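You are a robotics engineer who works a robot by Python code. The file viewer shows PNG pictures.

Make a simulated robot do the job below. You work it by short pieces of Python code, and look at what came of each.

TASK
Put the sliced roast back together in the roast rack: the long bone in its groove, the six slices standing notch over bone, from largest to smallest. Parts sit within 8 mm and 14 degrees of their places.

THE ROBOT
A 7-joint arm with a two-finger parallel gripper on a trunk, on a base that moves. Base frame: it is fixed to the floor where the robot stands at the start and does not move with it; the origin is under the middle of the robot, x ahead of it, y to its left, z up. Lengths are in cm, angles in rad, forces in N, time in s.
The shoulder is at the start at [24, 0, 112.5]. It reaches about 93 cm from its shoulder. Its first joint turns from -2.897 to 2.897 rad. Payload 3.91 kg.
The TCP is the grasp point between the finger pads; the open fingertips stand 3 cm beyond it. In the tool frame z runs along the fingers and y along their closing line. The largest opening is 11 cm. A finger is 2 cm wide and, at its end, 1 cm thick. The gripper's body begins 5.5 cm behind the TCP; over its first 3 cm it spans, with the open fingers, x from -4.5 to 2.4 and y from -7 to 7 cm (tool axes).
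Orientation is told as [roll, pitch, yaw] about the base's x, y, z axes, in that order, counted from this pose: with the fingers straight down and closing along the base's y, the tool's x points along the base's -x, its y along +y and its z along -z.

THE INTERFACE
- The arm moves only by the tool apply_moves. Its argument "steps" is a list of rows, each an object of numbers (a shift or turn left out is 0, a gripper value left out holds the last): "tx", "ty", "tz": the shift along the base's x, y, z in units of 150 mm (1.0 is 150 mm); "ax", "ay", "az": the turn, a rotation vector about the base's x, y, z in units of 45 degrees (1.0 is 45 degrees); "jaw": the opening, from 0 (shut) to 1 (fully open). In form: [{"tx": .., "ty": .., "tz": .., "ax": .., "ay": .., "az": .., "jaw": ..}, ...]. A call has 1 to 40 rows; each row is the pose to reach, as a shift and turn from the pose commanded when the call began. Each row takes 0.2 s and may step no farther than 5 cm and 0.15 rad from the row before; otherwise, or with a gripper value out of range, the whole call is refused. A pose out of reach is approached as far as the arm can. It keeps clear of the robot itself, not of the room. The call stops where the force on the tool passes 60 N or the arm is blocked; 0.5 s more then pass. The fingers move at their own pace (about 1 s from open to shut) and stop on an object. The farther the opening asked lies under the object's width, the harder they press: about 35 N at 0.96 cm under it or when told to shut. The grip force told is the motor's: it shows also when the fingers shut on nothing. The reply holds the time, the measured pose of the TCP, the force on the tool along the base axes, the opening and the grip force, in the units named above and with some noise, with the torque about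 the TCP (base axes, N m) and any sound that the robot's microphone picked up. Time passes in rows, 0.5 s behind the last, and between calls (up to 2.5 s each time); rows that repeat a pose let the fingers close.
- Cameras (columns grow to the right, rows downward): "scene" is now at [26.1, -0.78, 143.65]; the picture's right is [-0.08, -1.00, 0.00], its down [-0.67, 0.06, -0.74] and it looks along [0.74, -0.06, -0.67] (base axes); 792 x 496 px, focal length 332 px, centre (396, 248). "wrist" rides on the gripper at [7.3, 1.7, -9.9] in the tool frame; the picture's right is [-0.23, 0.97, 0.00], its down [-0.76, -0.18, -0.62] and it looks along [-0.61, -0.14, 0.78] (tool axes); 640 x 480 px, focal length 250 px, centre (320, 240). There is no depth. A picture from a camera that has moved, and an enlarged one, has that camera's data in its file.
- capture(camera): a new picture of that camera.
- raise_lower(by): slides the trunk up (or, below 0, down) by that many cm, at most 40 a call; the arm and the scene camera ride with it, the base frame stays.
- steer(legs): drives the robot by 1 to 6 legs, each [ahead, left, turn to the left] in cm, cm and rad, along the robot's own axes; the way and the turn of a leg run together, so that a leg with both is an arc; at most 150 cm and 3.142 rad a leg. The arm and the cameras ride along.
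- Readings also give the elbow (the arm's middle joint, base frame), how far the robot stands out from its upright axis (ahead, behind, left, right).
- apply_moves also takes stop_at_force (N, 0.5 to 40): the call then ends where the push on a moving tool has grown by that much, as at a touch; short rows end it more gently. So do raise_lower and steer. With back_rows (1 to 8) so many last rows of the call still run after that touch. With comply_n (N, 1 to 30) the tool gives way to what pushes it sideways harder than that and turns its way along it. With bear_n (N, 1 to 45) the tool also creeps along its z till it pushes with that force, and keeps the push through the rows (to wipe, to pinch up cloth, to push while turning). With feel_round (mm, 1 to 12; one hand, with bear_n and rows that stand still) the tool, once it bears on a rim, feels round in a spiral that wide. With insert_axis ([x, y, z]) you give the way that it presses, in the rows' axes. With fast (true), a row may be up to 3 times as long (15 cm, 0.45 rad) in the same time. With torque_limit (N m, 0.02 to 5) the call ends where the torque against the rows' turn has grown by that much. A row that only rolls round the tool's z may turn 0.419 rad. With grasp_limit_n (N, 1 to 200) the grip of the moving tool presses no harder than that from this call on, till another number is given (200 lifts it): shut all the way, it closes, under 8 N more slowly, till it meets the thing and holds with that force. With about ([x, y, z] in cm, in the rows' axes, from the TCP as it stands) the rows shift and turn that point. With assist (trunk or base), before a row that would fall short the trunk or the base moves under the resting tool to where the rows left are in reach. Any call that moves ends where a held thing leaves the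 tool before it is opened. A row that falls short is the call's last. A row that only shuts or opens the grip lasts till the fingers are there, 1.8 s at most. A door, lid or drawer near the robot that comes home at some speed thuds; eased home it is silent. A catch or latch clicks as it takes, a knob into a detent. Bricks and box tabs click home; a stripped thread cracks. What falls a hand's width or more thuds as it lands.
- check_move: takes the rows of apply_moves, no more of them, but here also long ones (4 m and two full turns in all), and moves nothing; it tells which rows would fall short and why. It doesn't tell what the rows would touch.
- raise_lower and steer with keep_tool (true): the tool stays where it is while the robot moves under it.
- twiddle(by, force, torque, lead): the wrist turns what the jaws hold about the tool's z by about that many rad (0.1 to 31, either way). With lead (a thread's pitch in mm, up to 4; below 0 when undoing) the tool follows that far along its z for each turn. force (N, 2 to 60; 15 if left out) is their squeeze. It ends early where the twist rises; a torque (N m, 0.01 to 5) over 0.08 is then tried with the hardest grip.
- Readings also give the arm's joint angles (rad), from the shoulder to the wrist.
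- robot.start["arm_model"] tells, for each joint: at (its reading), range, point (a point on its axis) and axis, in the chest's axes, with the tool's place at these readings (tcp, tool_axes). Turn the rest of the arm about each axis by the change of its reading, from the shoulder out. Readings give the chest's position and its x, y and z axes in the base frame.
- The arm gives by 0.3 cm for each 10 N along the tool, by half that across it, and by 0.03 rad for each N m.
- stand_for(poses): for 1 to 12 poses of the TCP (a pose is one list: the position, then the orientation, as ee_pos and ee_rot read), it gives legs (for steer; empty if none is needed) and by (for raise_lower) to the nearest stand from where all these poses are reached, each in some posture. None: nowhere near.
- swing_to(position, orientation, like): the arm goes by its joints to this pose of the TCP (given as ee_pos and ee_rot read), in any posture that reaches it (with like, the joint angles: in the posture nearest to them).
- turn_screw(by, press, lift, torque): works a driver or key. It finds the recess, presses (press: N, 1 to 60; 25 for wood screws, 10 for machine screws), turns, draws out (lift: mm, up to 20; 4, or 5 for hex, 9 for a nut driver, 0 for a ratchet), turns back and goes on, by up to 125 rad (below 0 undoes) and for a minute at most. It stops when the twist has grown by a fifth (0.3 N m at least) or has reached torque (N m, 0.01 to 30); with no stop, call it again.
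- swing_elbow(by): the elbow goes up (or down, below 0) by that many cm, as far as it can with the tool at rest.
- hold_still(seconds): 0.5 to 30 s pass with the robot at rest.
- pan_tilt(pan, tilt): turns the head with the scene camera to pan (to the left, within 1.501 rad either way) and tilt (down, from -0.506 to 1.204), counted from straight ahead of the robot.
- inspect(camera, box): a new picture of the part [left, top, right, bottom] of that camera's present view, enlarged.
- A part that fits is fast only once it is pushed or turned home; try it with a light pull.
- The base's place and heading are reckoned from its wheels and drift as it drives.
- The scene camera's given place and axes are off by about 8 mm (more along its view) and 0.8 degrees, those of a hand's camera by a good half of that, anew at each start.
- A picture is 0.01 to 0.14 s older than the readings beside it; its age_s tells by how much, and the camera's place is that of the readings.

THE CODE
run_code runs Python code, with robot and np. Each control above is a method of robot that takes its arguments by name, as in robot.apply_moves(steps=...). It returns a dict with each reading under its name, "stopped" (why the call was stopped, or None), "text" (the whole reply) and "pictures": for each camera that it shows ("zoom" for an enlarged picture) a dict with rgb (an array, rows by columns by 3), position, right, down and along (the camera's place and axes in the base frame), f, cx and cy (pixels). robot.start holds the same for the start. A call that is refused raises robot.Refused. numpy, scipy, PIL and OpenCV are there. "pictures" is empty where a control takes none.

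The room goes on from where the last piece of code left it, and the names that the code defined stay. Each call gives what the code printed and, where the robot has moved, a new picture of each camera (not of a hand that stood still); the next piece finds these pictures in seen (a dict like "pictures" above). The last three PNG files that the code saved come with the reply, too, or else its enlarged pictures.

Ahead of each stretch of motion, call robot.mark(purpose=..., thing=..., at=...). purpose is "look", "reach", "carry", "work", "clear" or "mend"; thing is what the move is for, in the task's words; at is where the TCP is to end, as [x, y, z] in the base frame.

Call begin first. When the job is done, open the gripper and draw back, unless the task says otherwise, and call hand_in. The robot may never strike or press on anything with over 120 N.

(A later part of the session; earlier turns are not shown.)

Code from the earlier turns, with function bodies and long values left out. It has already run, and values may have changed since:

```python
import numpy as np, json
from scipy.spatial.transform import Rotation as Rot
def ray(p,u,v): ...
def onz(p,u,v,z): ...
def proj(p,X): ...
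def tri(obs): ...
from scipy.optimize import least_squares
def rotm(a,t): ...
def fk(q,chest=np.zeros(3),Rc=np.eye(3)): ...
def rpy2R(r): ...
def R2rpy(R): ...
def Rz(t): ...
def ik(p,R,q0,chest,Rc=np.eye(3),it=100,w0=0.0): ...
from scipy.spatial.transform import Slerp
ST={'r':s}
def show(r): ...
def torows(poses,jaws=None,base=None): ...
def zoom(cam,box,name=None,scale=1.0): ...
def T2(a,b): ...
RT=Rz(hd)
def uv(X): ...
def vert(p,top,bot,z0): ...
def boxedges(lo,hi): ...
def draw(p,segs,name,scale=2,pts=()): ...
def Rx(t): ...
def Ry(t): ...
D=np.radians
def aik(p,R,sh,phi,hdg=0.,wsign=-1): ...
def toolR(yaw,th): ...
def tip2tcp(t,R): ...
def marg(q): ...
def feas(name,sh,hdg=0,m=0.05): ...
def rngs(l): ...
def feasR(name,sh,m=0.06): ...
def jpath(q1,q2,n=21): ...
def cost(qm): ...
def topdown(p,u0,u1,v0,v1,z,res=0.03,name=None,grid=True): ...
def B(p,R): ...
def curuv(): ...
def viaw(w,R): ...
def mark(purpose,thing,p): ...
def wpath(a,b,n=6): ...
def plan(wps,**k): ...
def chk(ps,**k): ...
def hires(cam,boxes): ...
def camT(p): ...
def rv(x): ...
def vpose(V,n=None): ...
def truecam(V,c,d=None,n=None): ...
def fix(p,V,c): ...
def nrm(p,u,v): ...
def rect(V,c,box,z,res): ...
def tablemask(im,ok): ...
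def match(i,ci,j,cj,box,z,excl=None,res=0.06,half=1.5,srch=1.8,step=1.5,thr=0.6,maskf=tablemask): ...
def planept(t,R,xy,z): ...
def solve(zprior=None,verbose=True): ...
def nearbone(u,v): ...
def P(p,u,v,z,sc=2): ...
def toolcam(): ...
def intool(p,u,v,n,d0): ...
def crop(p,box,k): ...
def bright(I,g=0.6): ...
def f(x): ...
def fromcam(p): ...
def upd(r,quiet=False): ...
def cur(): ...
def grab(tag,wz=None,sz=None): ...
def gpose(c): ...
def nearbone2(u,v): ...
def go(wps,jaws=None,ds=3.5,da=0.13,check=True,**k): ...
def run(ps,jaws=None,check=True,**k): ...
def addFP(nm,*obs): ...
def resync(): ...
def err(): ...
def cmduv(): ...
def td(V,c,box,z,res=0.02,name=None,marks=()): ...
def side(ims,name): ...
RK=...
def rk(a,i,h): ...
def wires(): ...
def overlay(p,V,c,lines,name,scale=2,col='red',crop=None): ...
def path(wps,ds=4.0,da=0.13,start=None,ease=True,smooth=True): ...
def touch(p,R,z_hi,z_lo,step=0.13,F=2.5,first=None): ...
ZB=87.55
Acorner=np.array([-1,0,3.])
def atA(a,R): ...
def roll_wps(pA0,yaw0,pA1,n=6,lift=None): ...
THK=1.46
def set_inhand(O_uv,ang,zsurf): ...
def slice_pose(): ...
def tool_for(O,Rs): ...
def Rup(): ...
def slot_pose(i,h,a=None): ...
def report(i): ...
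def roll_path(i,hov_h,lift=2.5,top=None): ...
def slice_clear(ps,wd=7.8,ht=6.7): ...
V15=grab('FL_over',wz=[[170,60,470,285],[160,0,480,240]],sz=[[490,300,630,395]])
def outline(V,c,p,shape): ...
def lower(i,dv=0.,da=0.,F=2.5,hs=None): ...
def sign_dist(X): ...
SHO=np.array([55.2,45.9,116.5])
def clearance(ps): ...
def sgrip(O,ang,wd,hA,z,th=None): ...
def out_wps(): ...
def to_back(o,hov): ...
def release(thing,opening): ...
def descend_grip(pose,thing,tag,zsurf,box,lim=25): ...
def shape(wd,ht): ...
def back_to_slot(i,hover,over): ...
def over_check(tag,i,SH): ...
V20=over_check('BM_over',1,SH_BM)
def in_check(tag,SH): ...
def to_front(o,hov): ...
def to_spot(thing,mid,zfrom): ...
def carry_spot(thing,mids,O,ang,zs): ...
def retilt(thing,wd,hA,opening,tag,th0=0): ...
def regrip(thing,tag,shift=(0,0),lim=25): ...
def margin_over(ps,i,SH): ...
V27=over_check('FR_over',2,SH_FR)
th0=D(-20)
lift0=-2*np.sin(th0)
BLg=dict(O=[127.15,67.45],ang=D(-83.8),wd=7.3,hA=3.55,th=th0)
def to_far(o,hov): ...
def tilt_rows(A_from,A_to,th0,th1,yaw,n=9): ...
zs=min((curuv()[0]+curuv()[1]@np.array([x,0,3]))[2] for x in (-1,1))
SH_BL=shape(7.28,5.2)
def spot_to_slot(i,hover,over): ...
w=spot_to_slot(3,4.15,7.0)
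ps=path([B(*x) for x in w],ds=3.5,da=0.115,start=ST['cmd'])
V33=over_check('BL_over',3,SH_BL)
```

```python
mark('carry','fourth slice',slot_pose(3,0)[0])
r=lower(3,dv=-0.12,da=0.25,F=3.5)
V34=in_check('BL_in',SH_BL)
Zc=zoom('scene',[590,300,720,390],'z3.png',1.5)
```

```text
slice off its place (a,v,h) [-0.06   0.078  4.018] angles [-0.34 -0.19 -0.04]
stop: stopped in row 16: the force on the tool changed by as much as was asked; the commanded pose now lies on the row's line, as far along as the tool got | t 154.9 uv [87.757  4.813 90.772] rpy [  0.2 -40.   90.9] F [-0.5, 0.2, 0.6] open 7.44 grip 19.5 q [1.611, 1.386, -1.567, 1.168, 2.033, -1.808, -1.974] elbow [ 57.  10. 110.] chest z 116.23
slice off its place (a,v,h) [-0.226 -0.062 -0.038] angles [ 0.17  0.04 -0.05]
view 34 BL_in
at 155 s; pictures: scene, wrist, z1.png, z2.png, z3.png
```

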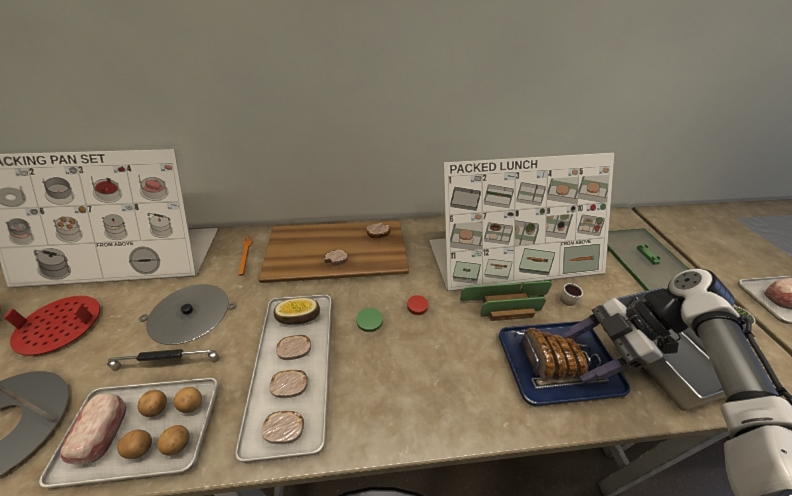

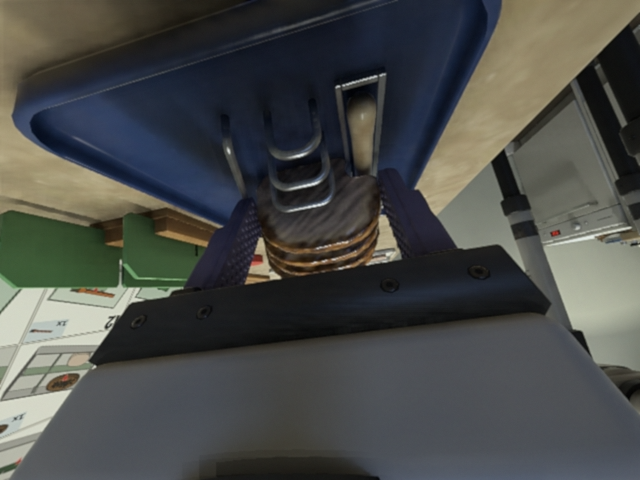

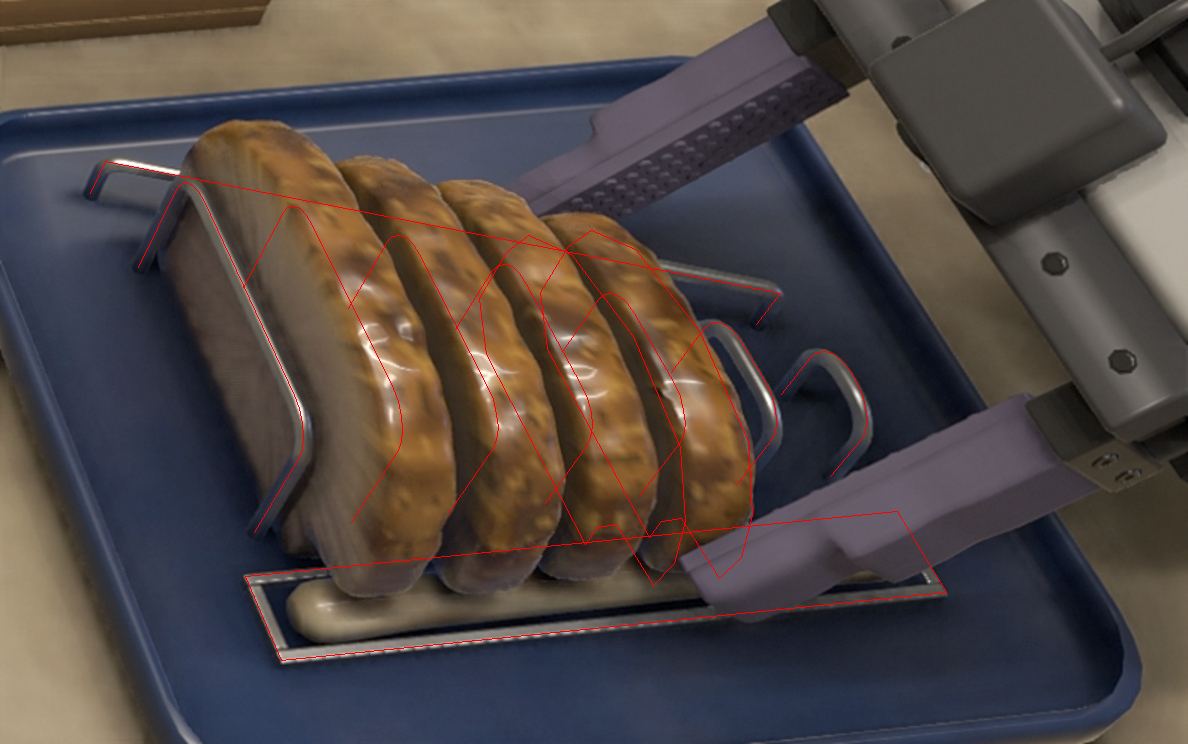

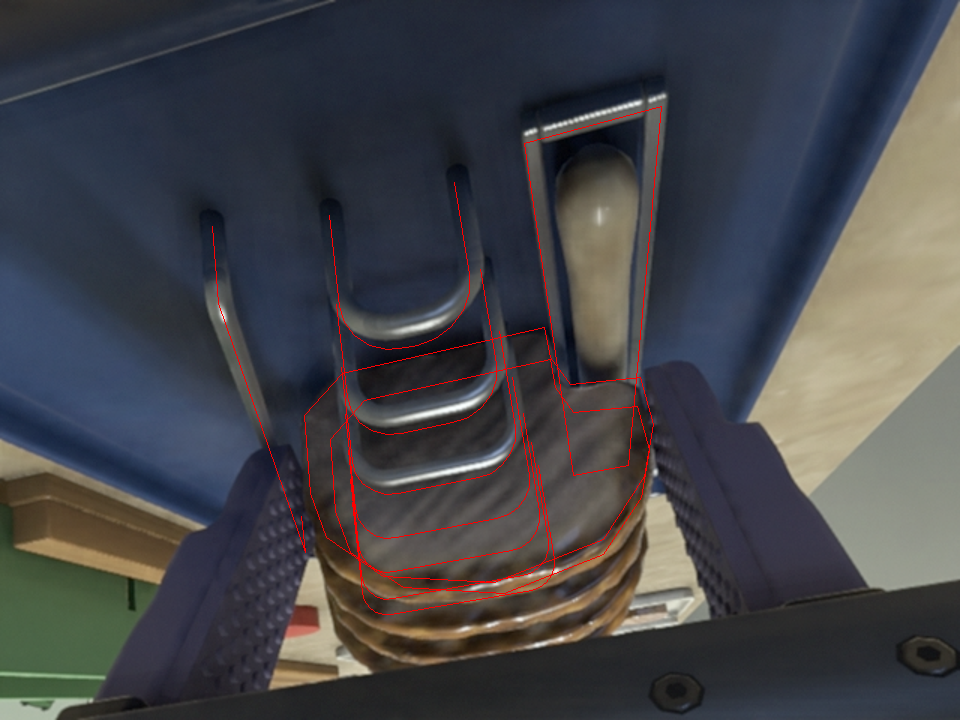

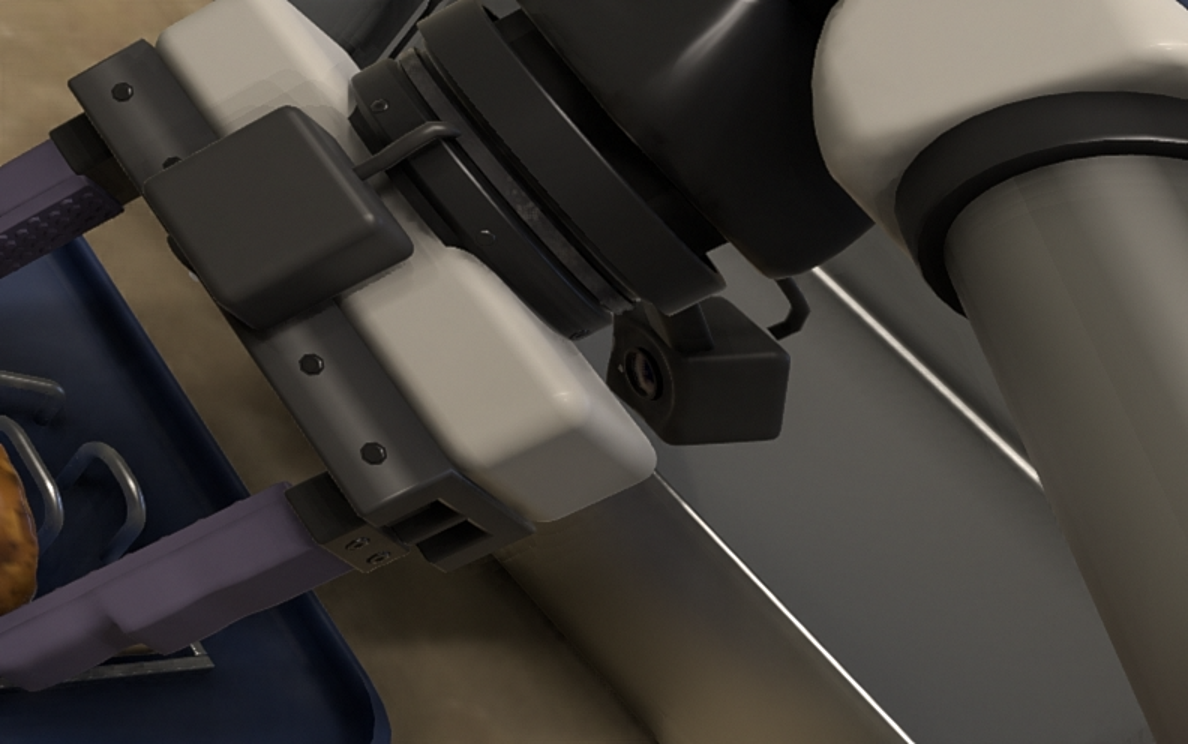

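```python
Zsg=zoom('scene',[420,140,640,300],'z1.png',2)
BRg=dict(O=[133.05,41.2],ang=D(102.4),wd=6.65,hA=2.55)
hov=sgrip(z=ZB+4.0,**BRg);fin=sgrip(z=ZB,**BRg)
for ph in (-65,-80,-95):
    a=aik(*fin,SHO,D(ph));W=fin[0]-20.5*fin[1][:,2];print(a,W,sign_dist(np.linspace(a[1],W,12)).round(1))
```

```text
(array([ 0.746,  1.666, -2.048,  1.382,  0.998, -0.387, -2.176]), array([ 83.753,  23.766, 118.301])) [113.267  38.463 103.422] [33.  30.1 27.1 24.1 21.2 18.5 15.9 13.6 11.7 10.6 10.4 11.2]
(array([ 0.807,  1.511, -1.844,  1.382,  0.982, -0.527, -2.384]), array([ 82.463,  22.331, 113.388])) [113.267  38.463 103.422] [32.8 29.9 26.9 24.  21.  18.2 15.6 13.3 11.5 10.4 10.3 11.2]
(array([ 0.836,  1.347, -1.646,  1.382,  0.923, -0.663, -2.556]), array([ 81.293,  22.249, 108.241])) [113.267  38.463 103.422] [32.4 29.5 26.6 23.7 20.8 18.  15.4 13.2 11.4 10.3 10.2 11.2]
at 155 s; pictures: z1.png
```

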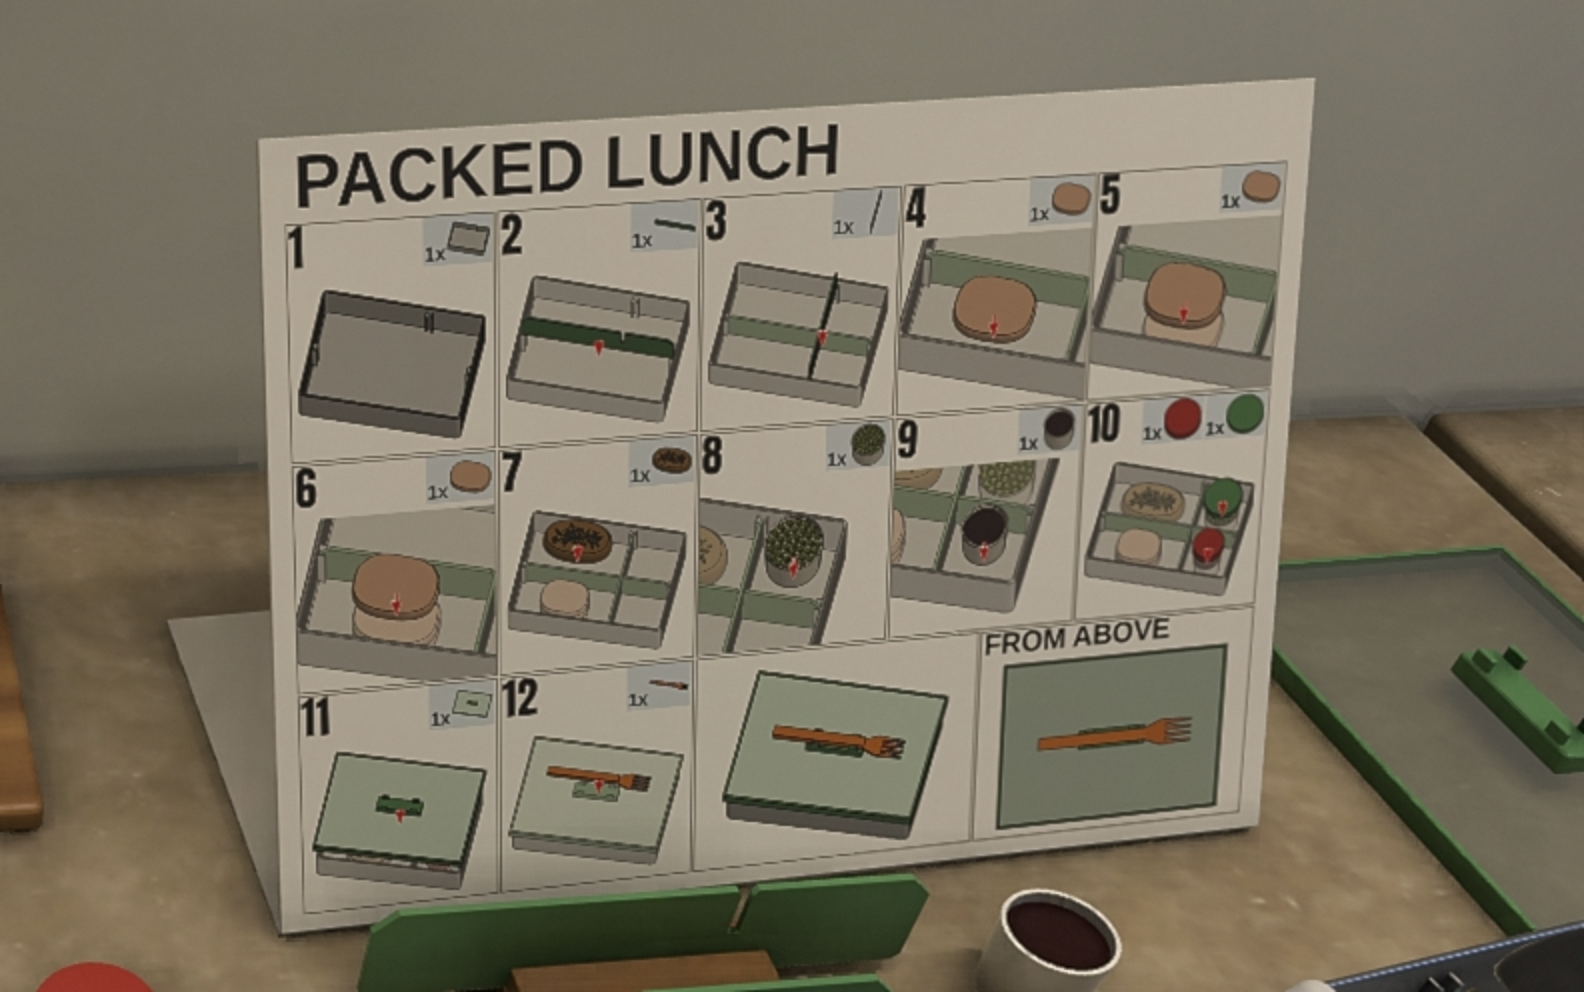

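```python
q=fix(Zsg,V34,'s');bl=P(q,281,934,86.1);br=P(q,1259,826,86.1);print(bl,br)
ax=(bl-br)/np.linalg.norm(bl-br)
def onplane(u,v,X0):
    o,d=ray(q,u/2,v/2);o=uv(o);d=uv(d);return o+d*((X0-o)@ax)/(d@ax)
tl=onplane(259,139,bl);tr=onplane(1315,78,br);print(tl,tr)
SIGN=np.array([bl,tl,tr,br])
def to_back2(o,hov):
    sl=Slerp([0,1],Rot.from_matrix([o[-1][1],hov[1]]))
    return [(np.array([90,19,102.]),sl(.22).as_matrix()),(np.array([97,35,103.]),sl(.55).as_matrix()),(np.array([113,42,100.]),sl(.9).as_matrix()),hov]
o=out_wps();ps=path([B(*x) for x in o+to_back2(o,hov)+[fin]],ds=4.5,da=0.14,start=ST['cmd']);print(len(ps),clearance(ps),clearance(ps[:-6]))
print(robot.check_move(steps=torows(ps,base=ST['cmd']))['text'])
for ph in (-65,-80,-95):
    a=aik(*fin,SHO,D(ph));W=fin[0]-20.5*fin[1][:,2];print(sign_dist(np.linspace(a[1],W,12)).round(1))
```

```text
[108.926  26.704  86.1  ] [111.873 -15.546  86.1  ]
[123.846  27.745 112.361] [126.968 -14.493 112.263]
24 {'sign': 5.6, 'wall': 4.6, 'low': 90.3} {'sign': 8.5, 'wall': 18.9, 'low': 93.3}
every row is in reach
[37.9 34.9 31.8 28.8 25.9 23.  20.3 17.8 15.5 13.7 12.5 12.1]
[36.7 33.7 30.8 27.8 25.  22.2 19.6 17.2 15.1 13.4 12.4 12.1]
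[35.2 32.4 29.5 26.7 24.  21.4 18.9 16.7 14.7 13.2 12.3 12.1]
at 155 s; pictures: scene, wrist
```

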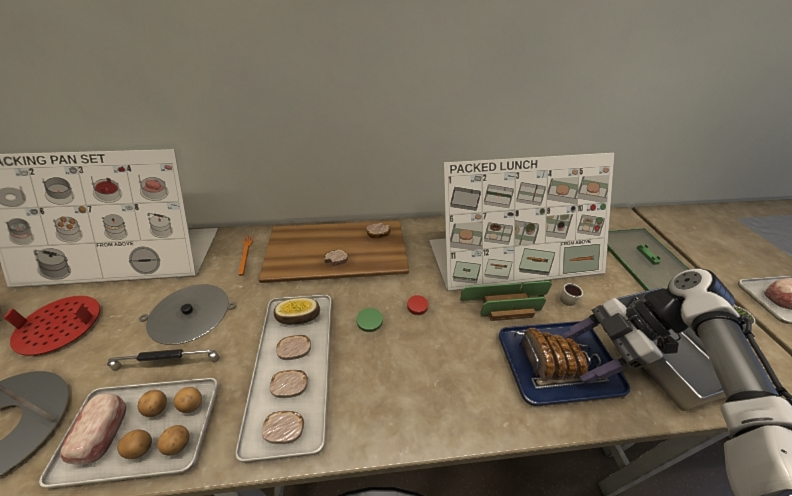

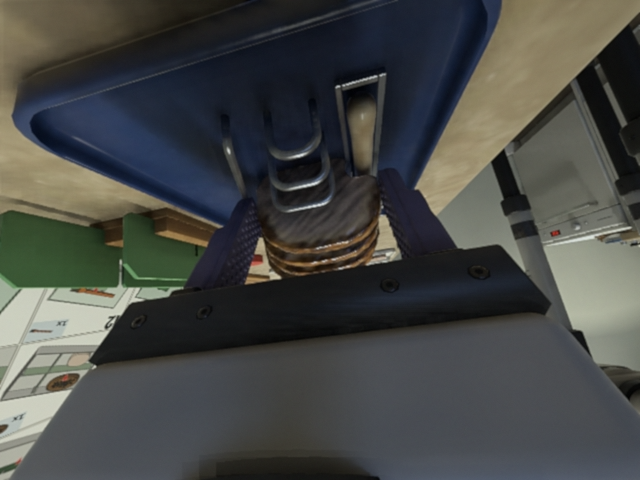

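```python
r=release('fourth slice',8.5)
mark('reach','fifth slice',hov[0])
ps=path([B(*x) for x in to_back2([cmduv()],hov)],ds=4.5,da=0.14,start=ST['cmd']);print(clearance(ps))
r=run(ps,jaws=8.1/11)
V35=grab('BR_hover',wz=[[190,70,450,265]],sz=[[505,315,635,397]])
overlay(V35['sz'][0],V35,'s',wires(),'z1.png',scale=1.5)
td(V35,'w',(125,136,36,49),87.5+THK,0.016,'z2.png');
```

```text
stop: None | t 155.6 uv [87.812  4.795 90.823] rpy [  0.1 -40.   91. ] F [-0.2, -0.3, 2.1] open 8.53 grip 0.2 q [1.609, 1.386, -1.567, 1.166, 2.033, -1.808, -1.976] elbow [ 57.  10. 110.] chest z 116.23
stop: None | t 156.7 uv [87.536  3.45  97.446] rpy [  0.4 -40.   90.9] F [0.5, 0.3, -0.4] open 8.52 grip 0.0 q [1.606, 1.511, -1.546, 1.148, 2.145, -1.874, -1.951] elbow [ 57.  10. 113.] chest z 115.45
   rows 3 err [-0.221  0.137  0.174] [-0.01  0.13  0.11]
{'sign': 6.4, 'wall': 4.6, 'low': 94.3}
stop: None | t 161.3 uv [128.836  41.966  94.438] rpy [   0.    50.  -167.7] F [-0.2, 0.2, -0.2] open 8.1 grip 0.0 q [0.829, 1.471, -1.679, 1.419, 1.016, -0.668, -2.51] elbow [ 82.  21. 112.] chest z 116.14
   rows 21 err [0.231 0.13  0.193] [-0.03  0.01 -0.12]
view 35 BR_hover
at 161 s; pictures: scene, wrist, z1.png, z2.png
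```

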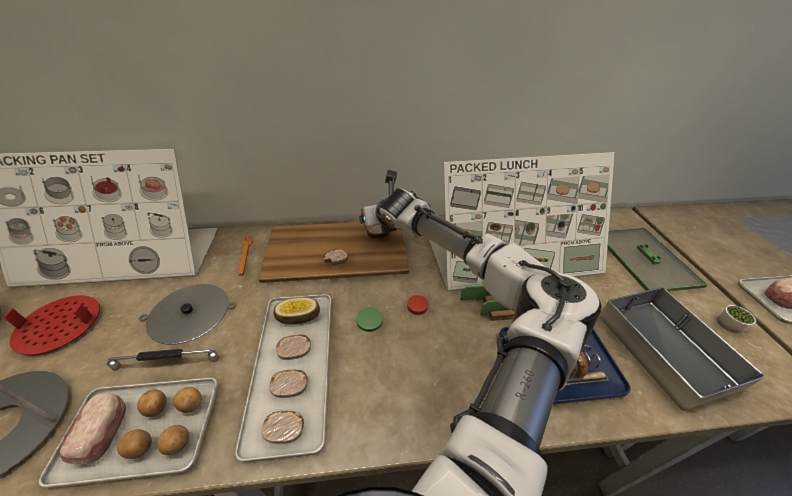

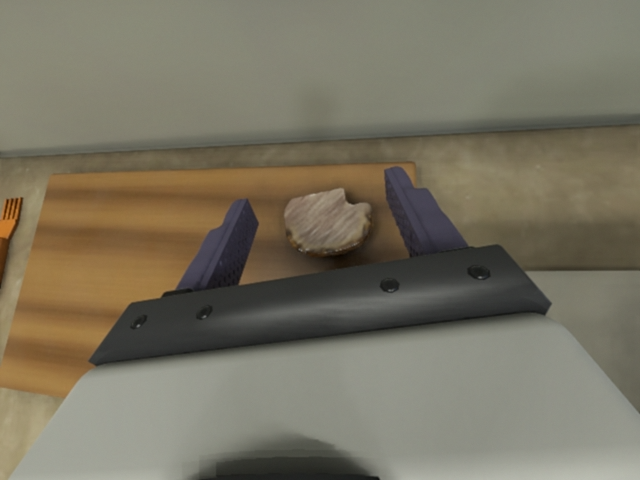

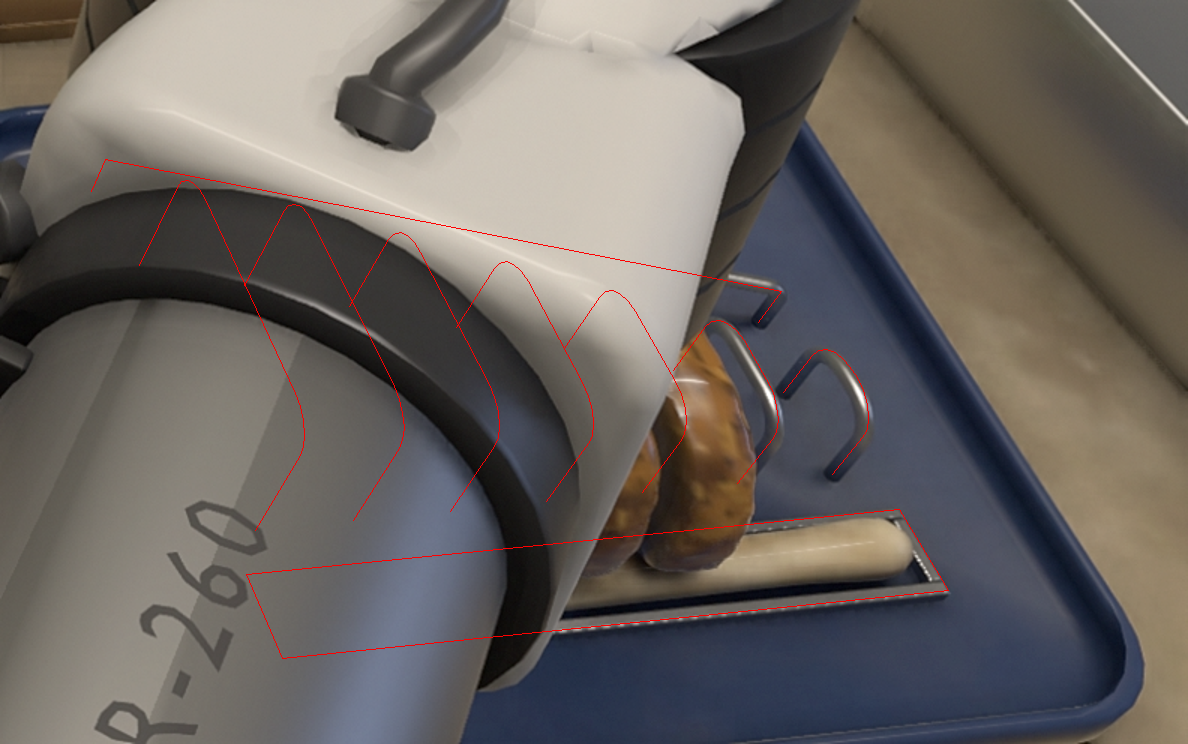

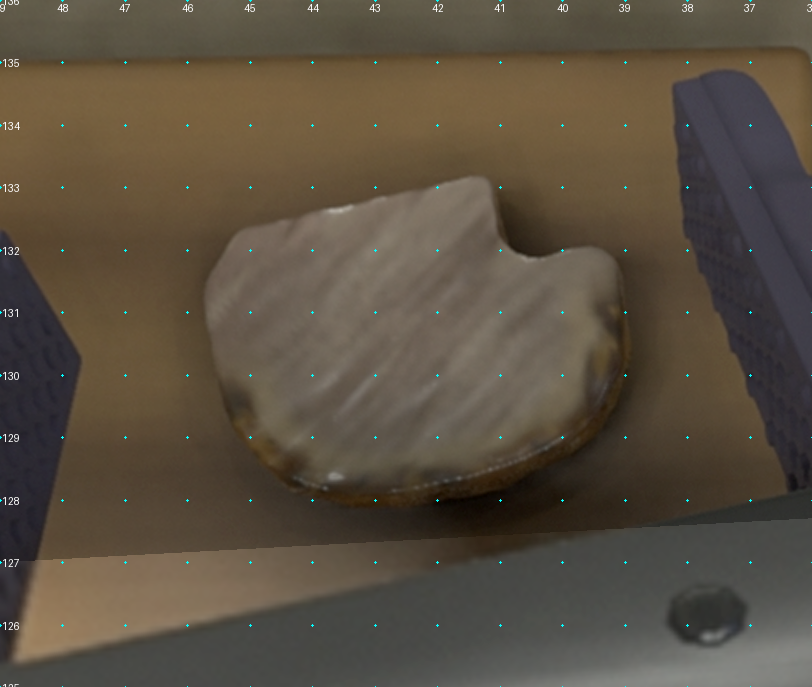

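```python
BRg=dict(O=[133.24,41.17],ang=D(102.8),wd=6.77,hA=2.55)
V36=descend_grip(sgrip(z=87.5,**BRg),'fifth slice','BR_grip',87.5,(125,136,36,49))
p,R=curuv();print(p+R@Acorner)
```

```text
stop: stopped in row 15: the force on the tool changed by as much as was asked; the commanded pose now lies on the row's line, as far along as the tool got | t 164.8 uv [128.59   41.857  90.172] rpy [   0.1   50.1 -167.2] F [-0.7, 0.2, 0.8] open 8.1 grip 0.1 q [0.826, 1.405, -1.71, 1.388, 0.955, -0.62, -2.51] elbow [ 82.  22. 110.] chest z 116.14
lowest tip corner over the surface -0.019163536289468652
stop: None | t 166.3 uv [128.558  42.012  90.164] rpy [  -0.    50.1 -167.2] F [-0.6, -0.1, 0.8] open 6.63 grip 20.4 q [0.824, 1.405, -1.709, 1.389, 0.951, -0.621, -2.506] elbow [ 82.  22. 110.] chest z 116.14
view 36 BR_grip
[130.176  42.381  87.473]
at 166 s; pictures: scene, wrist, z1.png, z2.png
```

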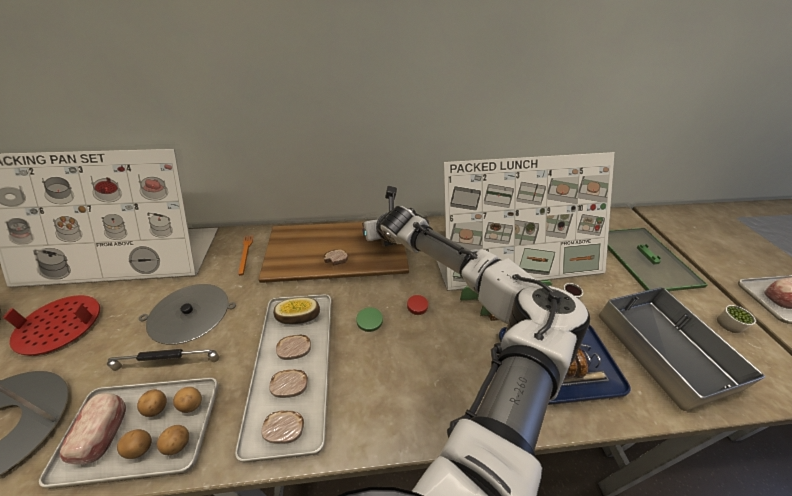

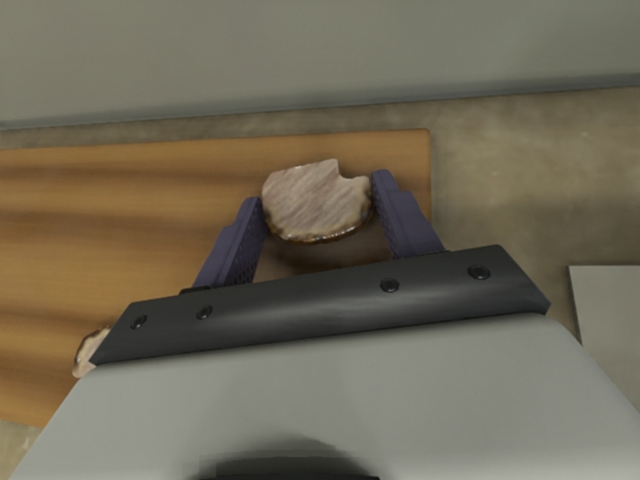

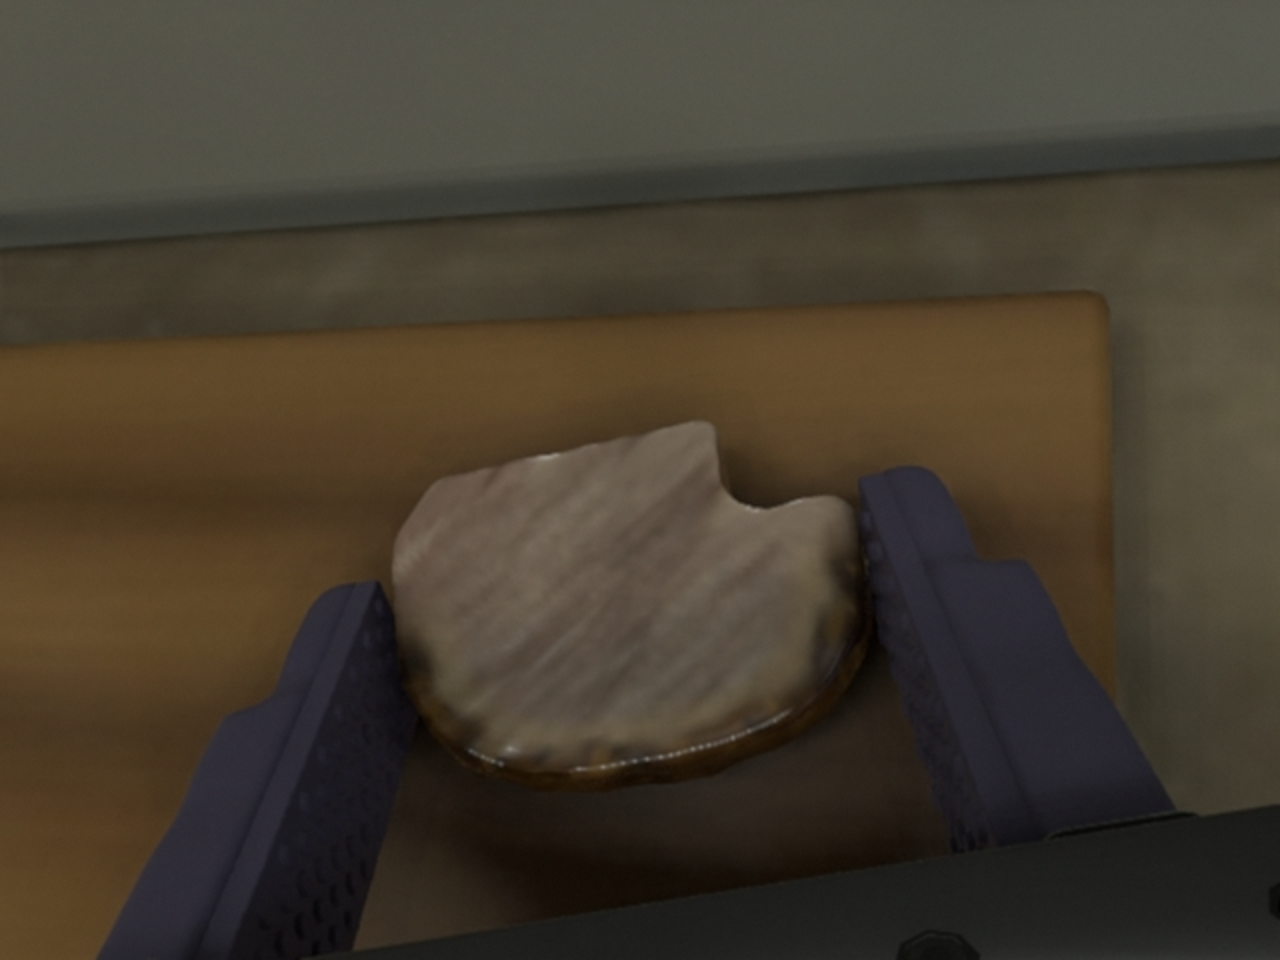

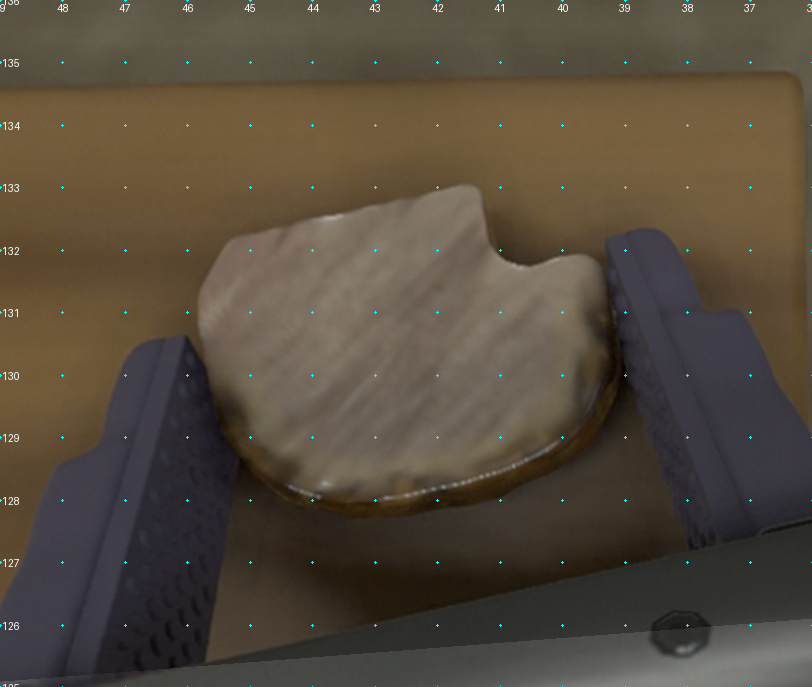

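```python
set_inhand([133.1,41.35],D(102.9),87.5);SH_BR=shape(6.55,4.7)
def back_to_slot2(i,hover,over):
    p,R=cmduv();p1,R1=slot_pose(i,hover);sl=Slerp([0,1],Rot.from_matrix([R,R1]));m=lambda t:sl(t).as_matrix()
    ph=slot_pose(i,over)[0];zh=slot_pose(i,9.0)[0][2]
    return [(p+[-0.5,0,3],R),(np.array([114,p[1]+0.5,99.]),m(.1)),(np.array([98,35,101.5]),m(.45)),(np.array([90.3,18,zh+.8]),m(.78)),(np.array([88.2,7,zh-.3]),m(.95)),(ph+[0,0.1,0],R1),(p1,R1)]
w=back_to_slot2(4,3.9,6.5)
ps=path([B(*x) for x in w],ds=4.2,da=0.125,start=ST['cmd']);print(len(ps),clearance(ps),margin_over(ps,4,SH_BR),margin_over(ps,3,SH_BR),margin_over(ps[:-3],4,SH_BR))
assert margin_over(ps,4,SH_BR)>0.4 and margin_over(ps,3,SH_BR)>1.0 and clearance(ps)['sign']>4.5
mark('carry','fifth slice',w[-1][0])
r=run(ps+[ps[-1]])
def over_check(tag,i,SH):
    report(i)
    V=grab(tag,wz=[[170,40,470,265]],sz=[[520,305,650,387]])
    overlay(V['sz'][0],V,'s',wires()+outline(V,'s',None,SH),'z1.png')
    overlay(V['wz'][0],V,'w',wires()+outline(V,'w',None,SH),'z2.png');return V
V37=over_check('BR_over',4,SH_BR)
```

```text
25 {'sign': 5.9, 'wall': 4.7, 'low': 91.4} 0.58 1.99 1.99
stop: None | t 171.8 uv [87.728  2.443 94.584] rpy [  0.3 -39.8  91. ] F [0.2, -0.3, -0.6] open 6.64 grip 21.0 q [1.578, 1.464, -1.56, 1.077, 2.087, -1.869, -2.016] elbow [ 59.  10. 112.] chest z 116.18
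   rows 26 err [ 0.061 -0.285 -0.065] [-0.12  0.19  0.11]
slice off its place (a,v,h) [ 0.037 -0.298  3.837] angles [-0.11  0.19  0.11]
view 37 BR_over
at 172 s; pictures: scene, wrist, z1.png, z2.png
```

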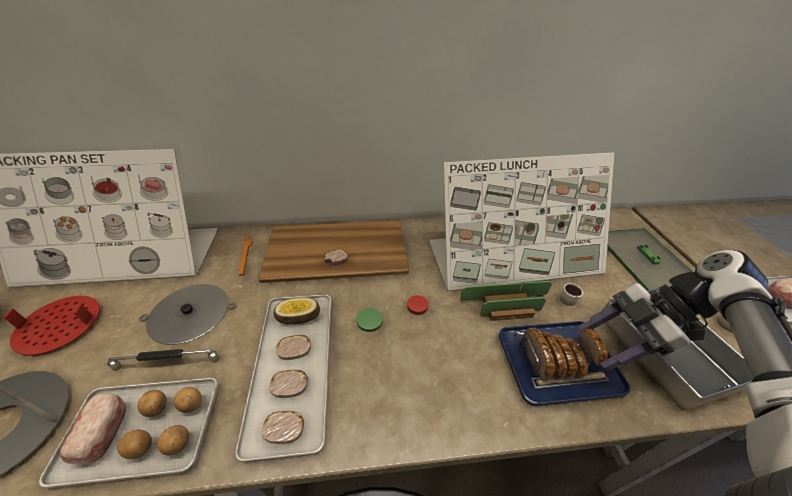

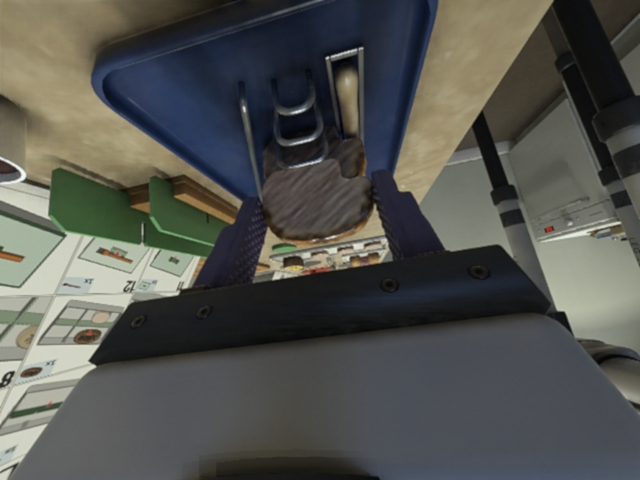

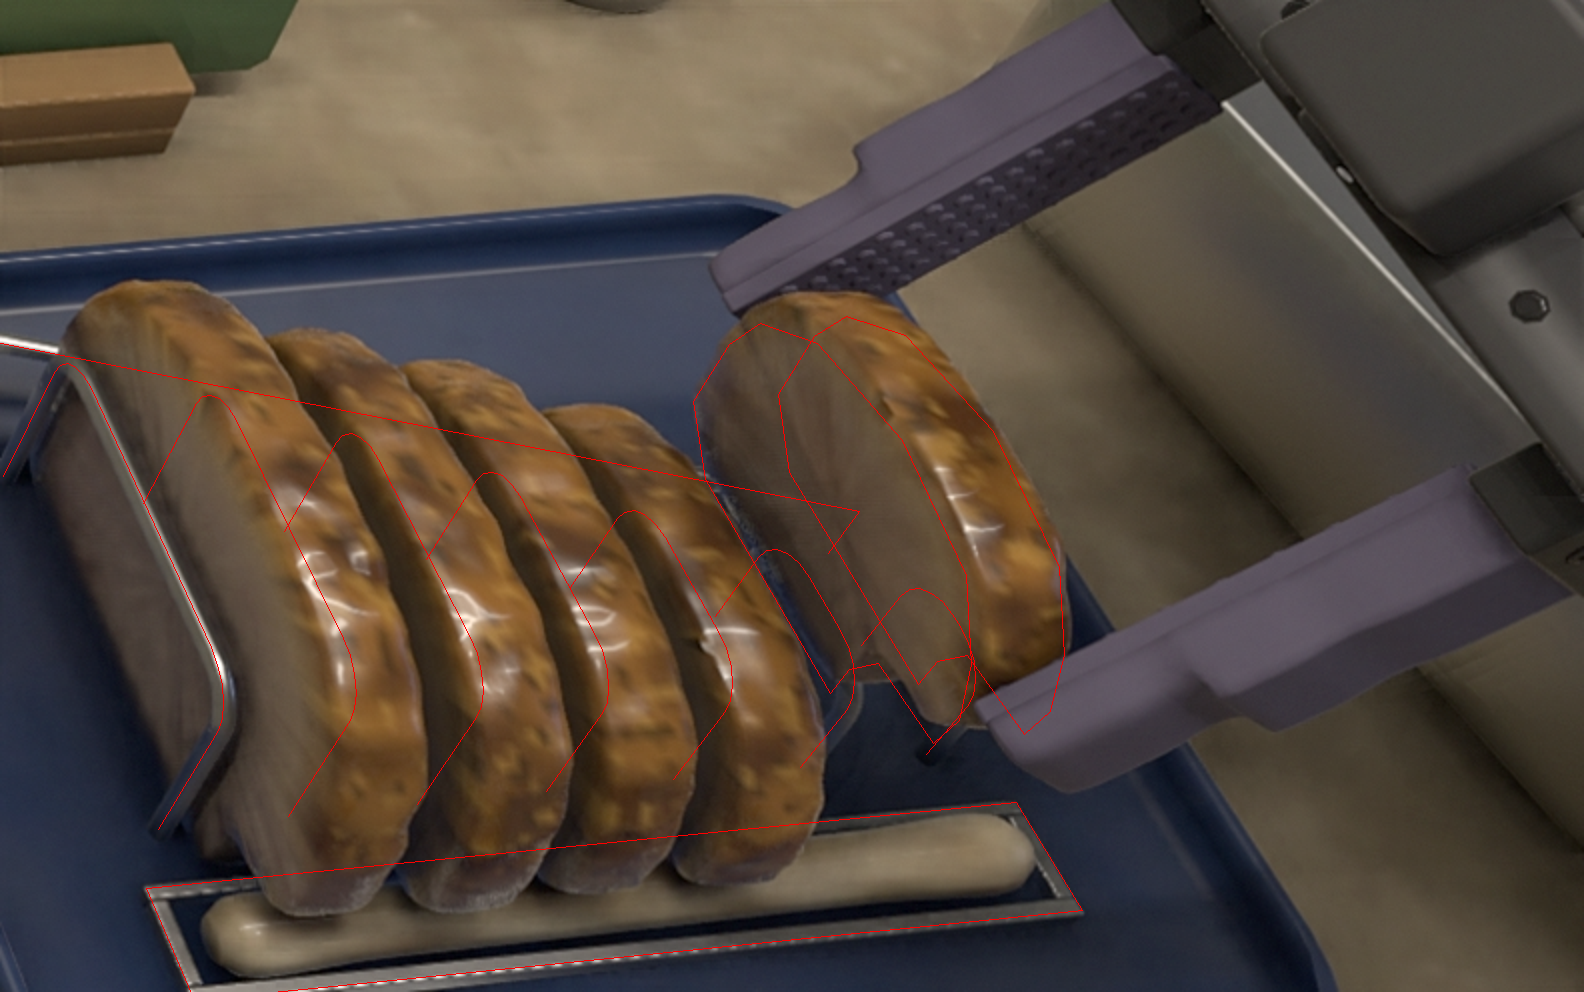

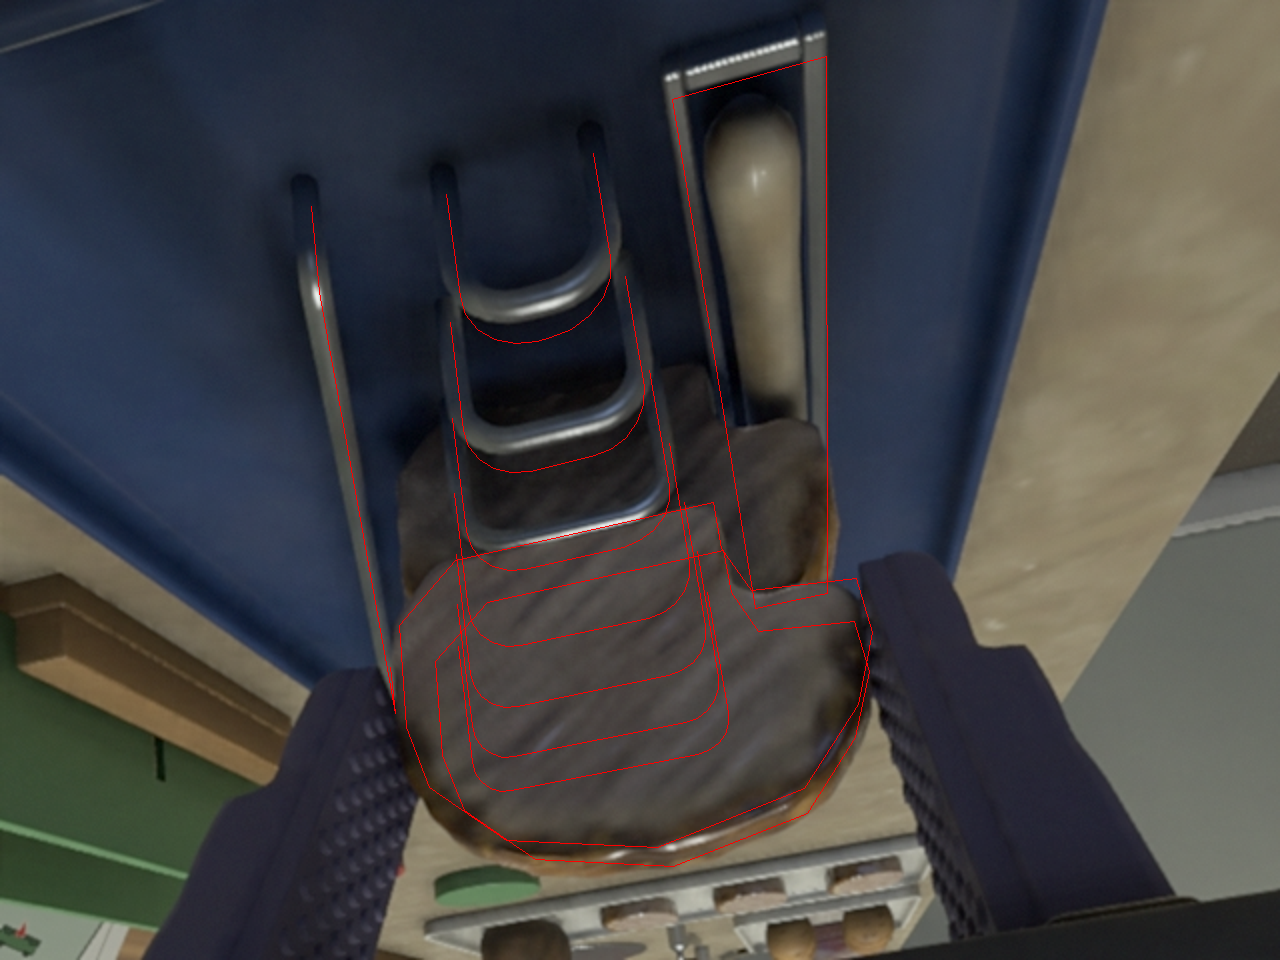

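```python
def tip_off(V,near,far):
    p,R=vpose(V,np.zeros(6));q=fix(V['sz'][0],V,'s');o=V['opening']/2+.112
    X=np.array([p+R@np.array([-.976,o,3]),p+R@np.array([-.976,-o,3])]);return np.array([near,far])-proj(q,X)*2
for V,n_,f_ in [(V15,(735,698),(497,206)),(V20,(744,734),(470,209)),(V27,(862,720),(598,238)),(V33,(1003,722),(752,287)),(V37,(975,705),(737,315))]:
    print(V['tag'],tip_off(V,n_,f_).ravel().round(1))
def fit_hand(V,wobs,near,far,sc=2):
    p,R=vpose(V,np.zeros(6));t0,R0_=truecam(V,'w',n=np.zeros(6));q=fix(V['sz'][0],V,'s');o=V['opening']/2+.112;zw=V['wz'][0]
    def f(x):
        dR=rv(RT@x[3:]);dt=RT@x[:3];t=p+dt+dR@(t0-p);Rc=dR@R0_;e=[]
        for X,px in wobs:
            C=(RT@X-t)@Rc;e+=list((C[:2]/C[2]*zw['f']+[zw['cx'],zw['cy']])*sc-px)
        X=np.array([p+dt+dR@R@np.array([-.976,s_*o,3]) for s_ in (1,-1)])
        return np.r_[np.array(e)/3,(np.array([near,far])-proj(q,X)*2).ravel()/4,x[:3]/.3,x[3:]/.008]
    r_=least_squares(f,np.zeros(6));print('true-read',r_.x[:3],np.degrees(r_.x[3:]),'+-',np.sqrt(np.diag(np.linalg.inv(r_.jac.T@r_.jac)))[:3],'rms',np.sqrt((r_.fun**2).mean()));return r_.x
wobs=[(rk(-1.08,6.345,.33),(664,76)),(rk(-2.9,6.345,.33),(826,33)),(rk(0,6,0),(590,131)),(rk(1.97,6,0),(443,173)),(rk(3.67,6.17,0),(304,184)),(rk(0,5,0),(621,260))]
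x=fit_hand(V37,wobs,(975,705),(737,315))
p,R=curuv();O,_=slice_pose();print('at the slice',x[:3]+np.cross(x[3:],O+[2,0,0]-p))
V38=grab('BR_over_b',wz=[[170,40,470,265]],sz=[[520,305,650,387]]);print(V38['ee']-V37['ee'])
overlay(V38['wz'][0],V38,'w',wires(),'z2.png');
```

```text
FL_over [ 1.4 -6.1  3.4 -4.4]
BM_over [ 3.4 -3.9  5.1 -0.1]
FR_over [ 0.4 -9.1 -0.1 -5.2]
BL_over [ 5.7 -9.2  8.2 -2.6]
BR_over [ 9.  -7.1 12.4 -4. ]
true-read [-0.059  0.022  0.285] [ 0.293 -0.304  0.029] +- [0.039 0.037 0.04 ] rms 0.7074136689449395
at the slice [-0.038  0.044  0.296]
view 38 BR_over_b
[0. 0. 0.]
at 172 s; pictures: z2.png
```

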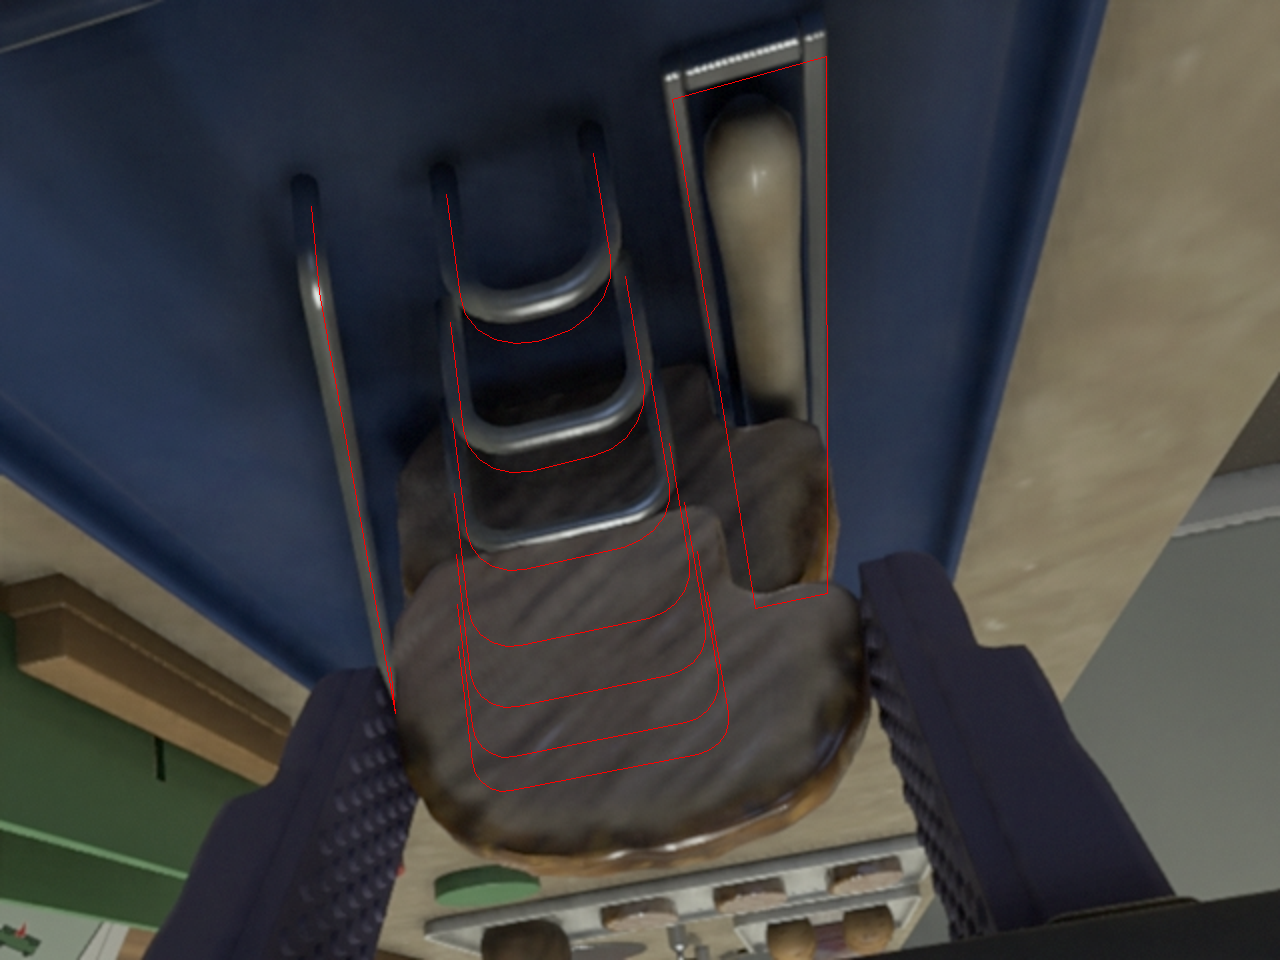

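```python
mark('carry','fifth slice',slot_pose(4,0)[0])
p,R=cmduv()
r=run([B(p+[-0.1,0.3,-0.15],R),B(p+[-0.12,0.33,-0.45],R)],stop_at_force=3)
d,_=report(4)
if r['stopped'] is None and abs(d[1]-0.03)<0.2:
    h0=d[2];r=lower(4,dv=-0.05 if abs(d[1])>0.1 else -d[1]-0.04,da=-d[0] if -0.25<d[0]<0.03 else 0.1,F=3.5,hs=[h0-.15]+list(np.arange(h0-0.5,0.55,-0.45))+list(np.arange(0.4,-0.9,-0.15)))
    def in_check(tag,SH):
        V=grab(tag,wz=[[150,40,490,295]],sz=[[520,315,650,397]])
        overlay(V['sz'][0],V,'s',wires()+outline(V,'s',None,SH),'z1.png',scale=1.5)
        overlay(V['wz'][0],V,'w',wires()+outline(V,'w',None,SH),'z2.png',scale=1.5);return V
    V39=in_check('BR_in',SH_BR)
```

```text
stop: None | t 172.7 uv [87.467  2.912 94.188] rpy [  0.5 -39.9  91. ] F [0.0, 0.3, -0.4] open 6.64 grip 20.7 q [1.59, 1.452, -1.562, 1.098, 2.079, -1.859, -2.009] elbow [ 58.  10. 112.] chest z 116.18
   rows 2 err [-0.081 -0.147 -0.012] [0.01 0.28 0.12]
slice off its place (a,v,h) [-0.222  0.185  3.447] angles [0.01 0.28 0.12]
slice off its place (a,v,h) [-0.222  0.185  3.447] angles [0.01 0.28 0.12]
stop: stopped in row 13: the force on the tool changed by as much as was asked; the commanded pose now lies on the row's line, as far along as the tool got | t 175.8 uv [87.546  2.844 90.771] rpy [  0.  -39.9  91.3] F [0.1, -0.2, 0.6] open 6.64 grip 20.7 q [1.578, 1.414, -1.592, 1.065, 2.051, -1.827, -2.053] elbow [ 58.  10. 110.] chest z 116.14
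slice off its place (a,v,h) [-0.121  0.111  0.02 ] angles [-0.02 -0.05  0.17]
view 39 BR_in
at 176 s; pictures: scene, wrist, z1.png, z2.png
```

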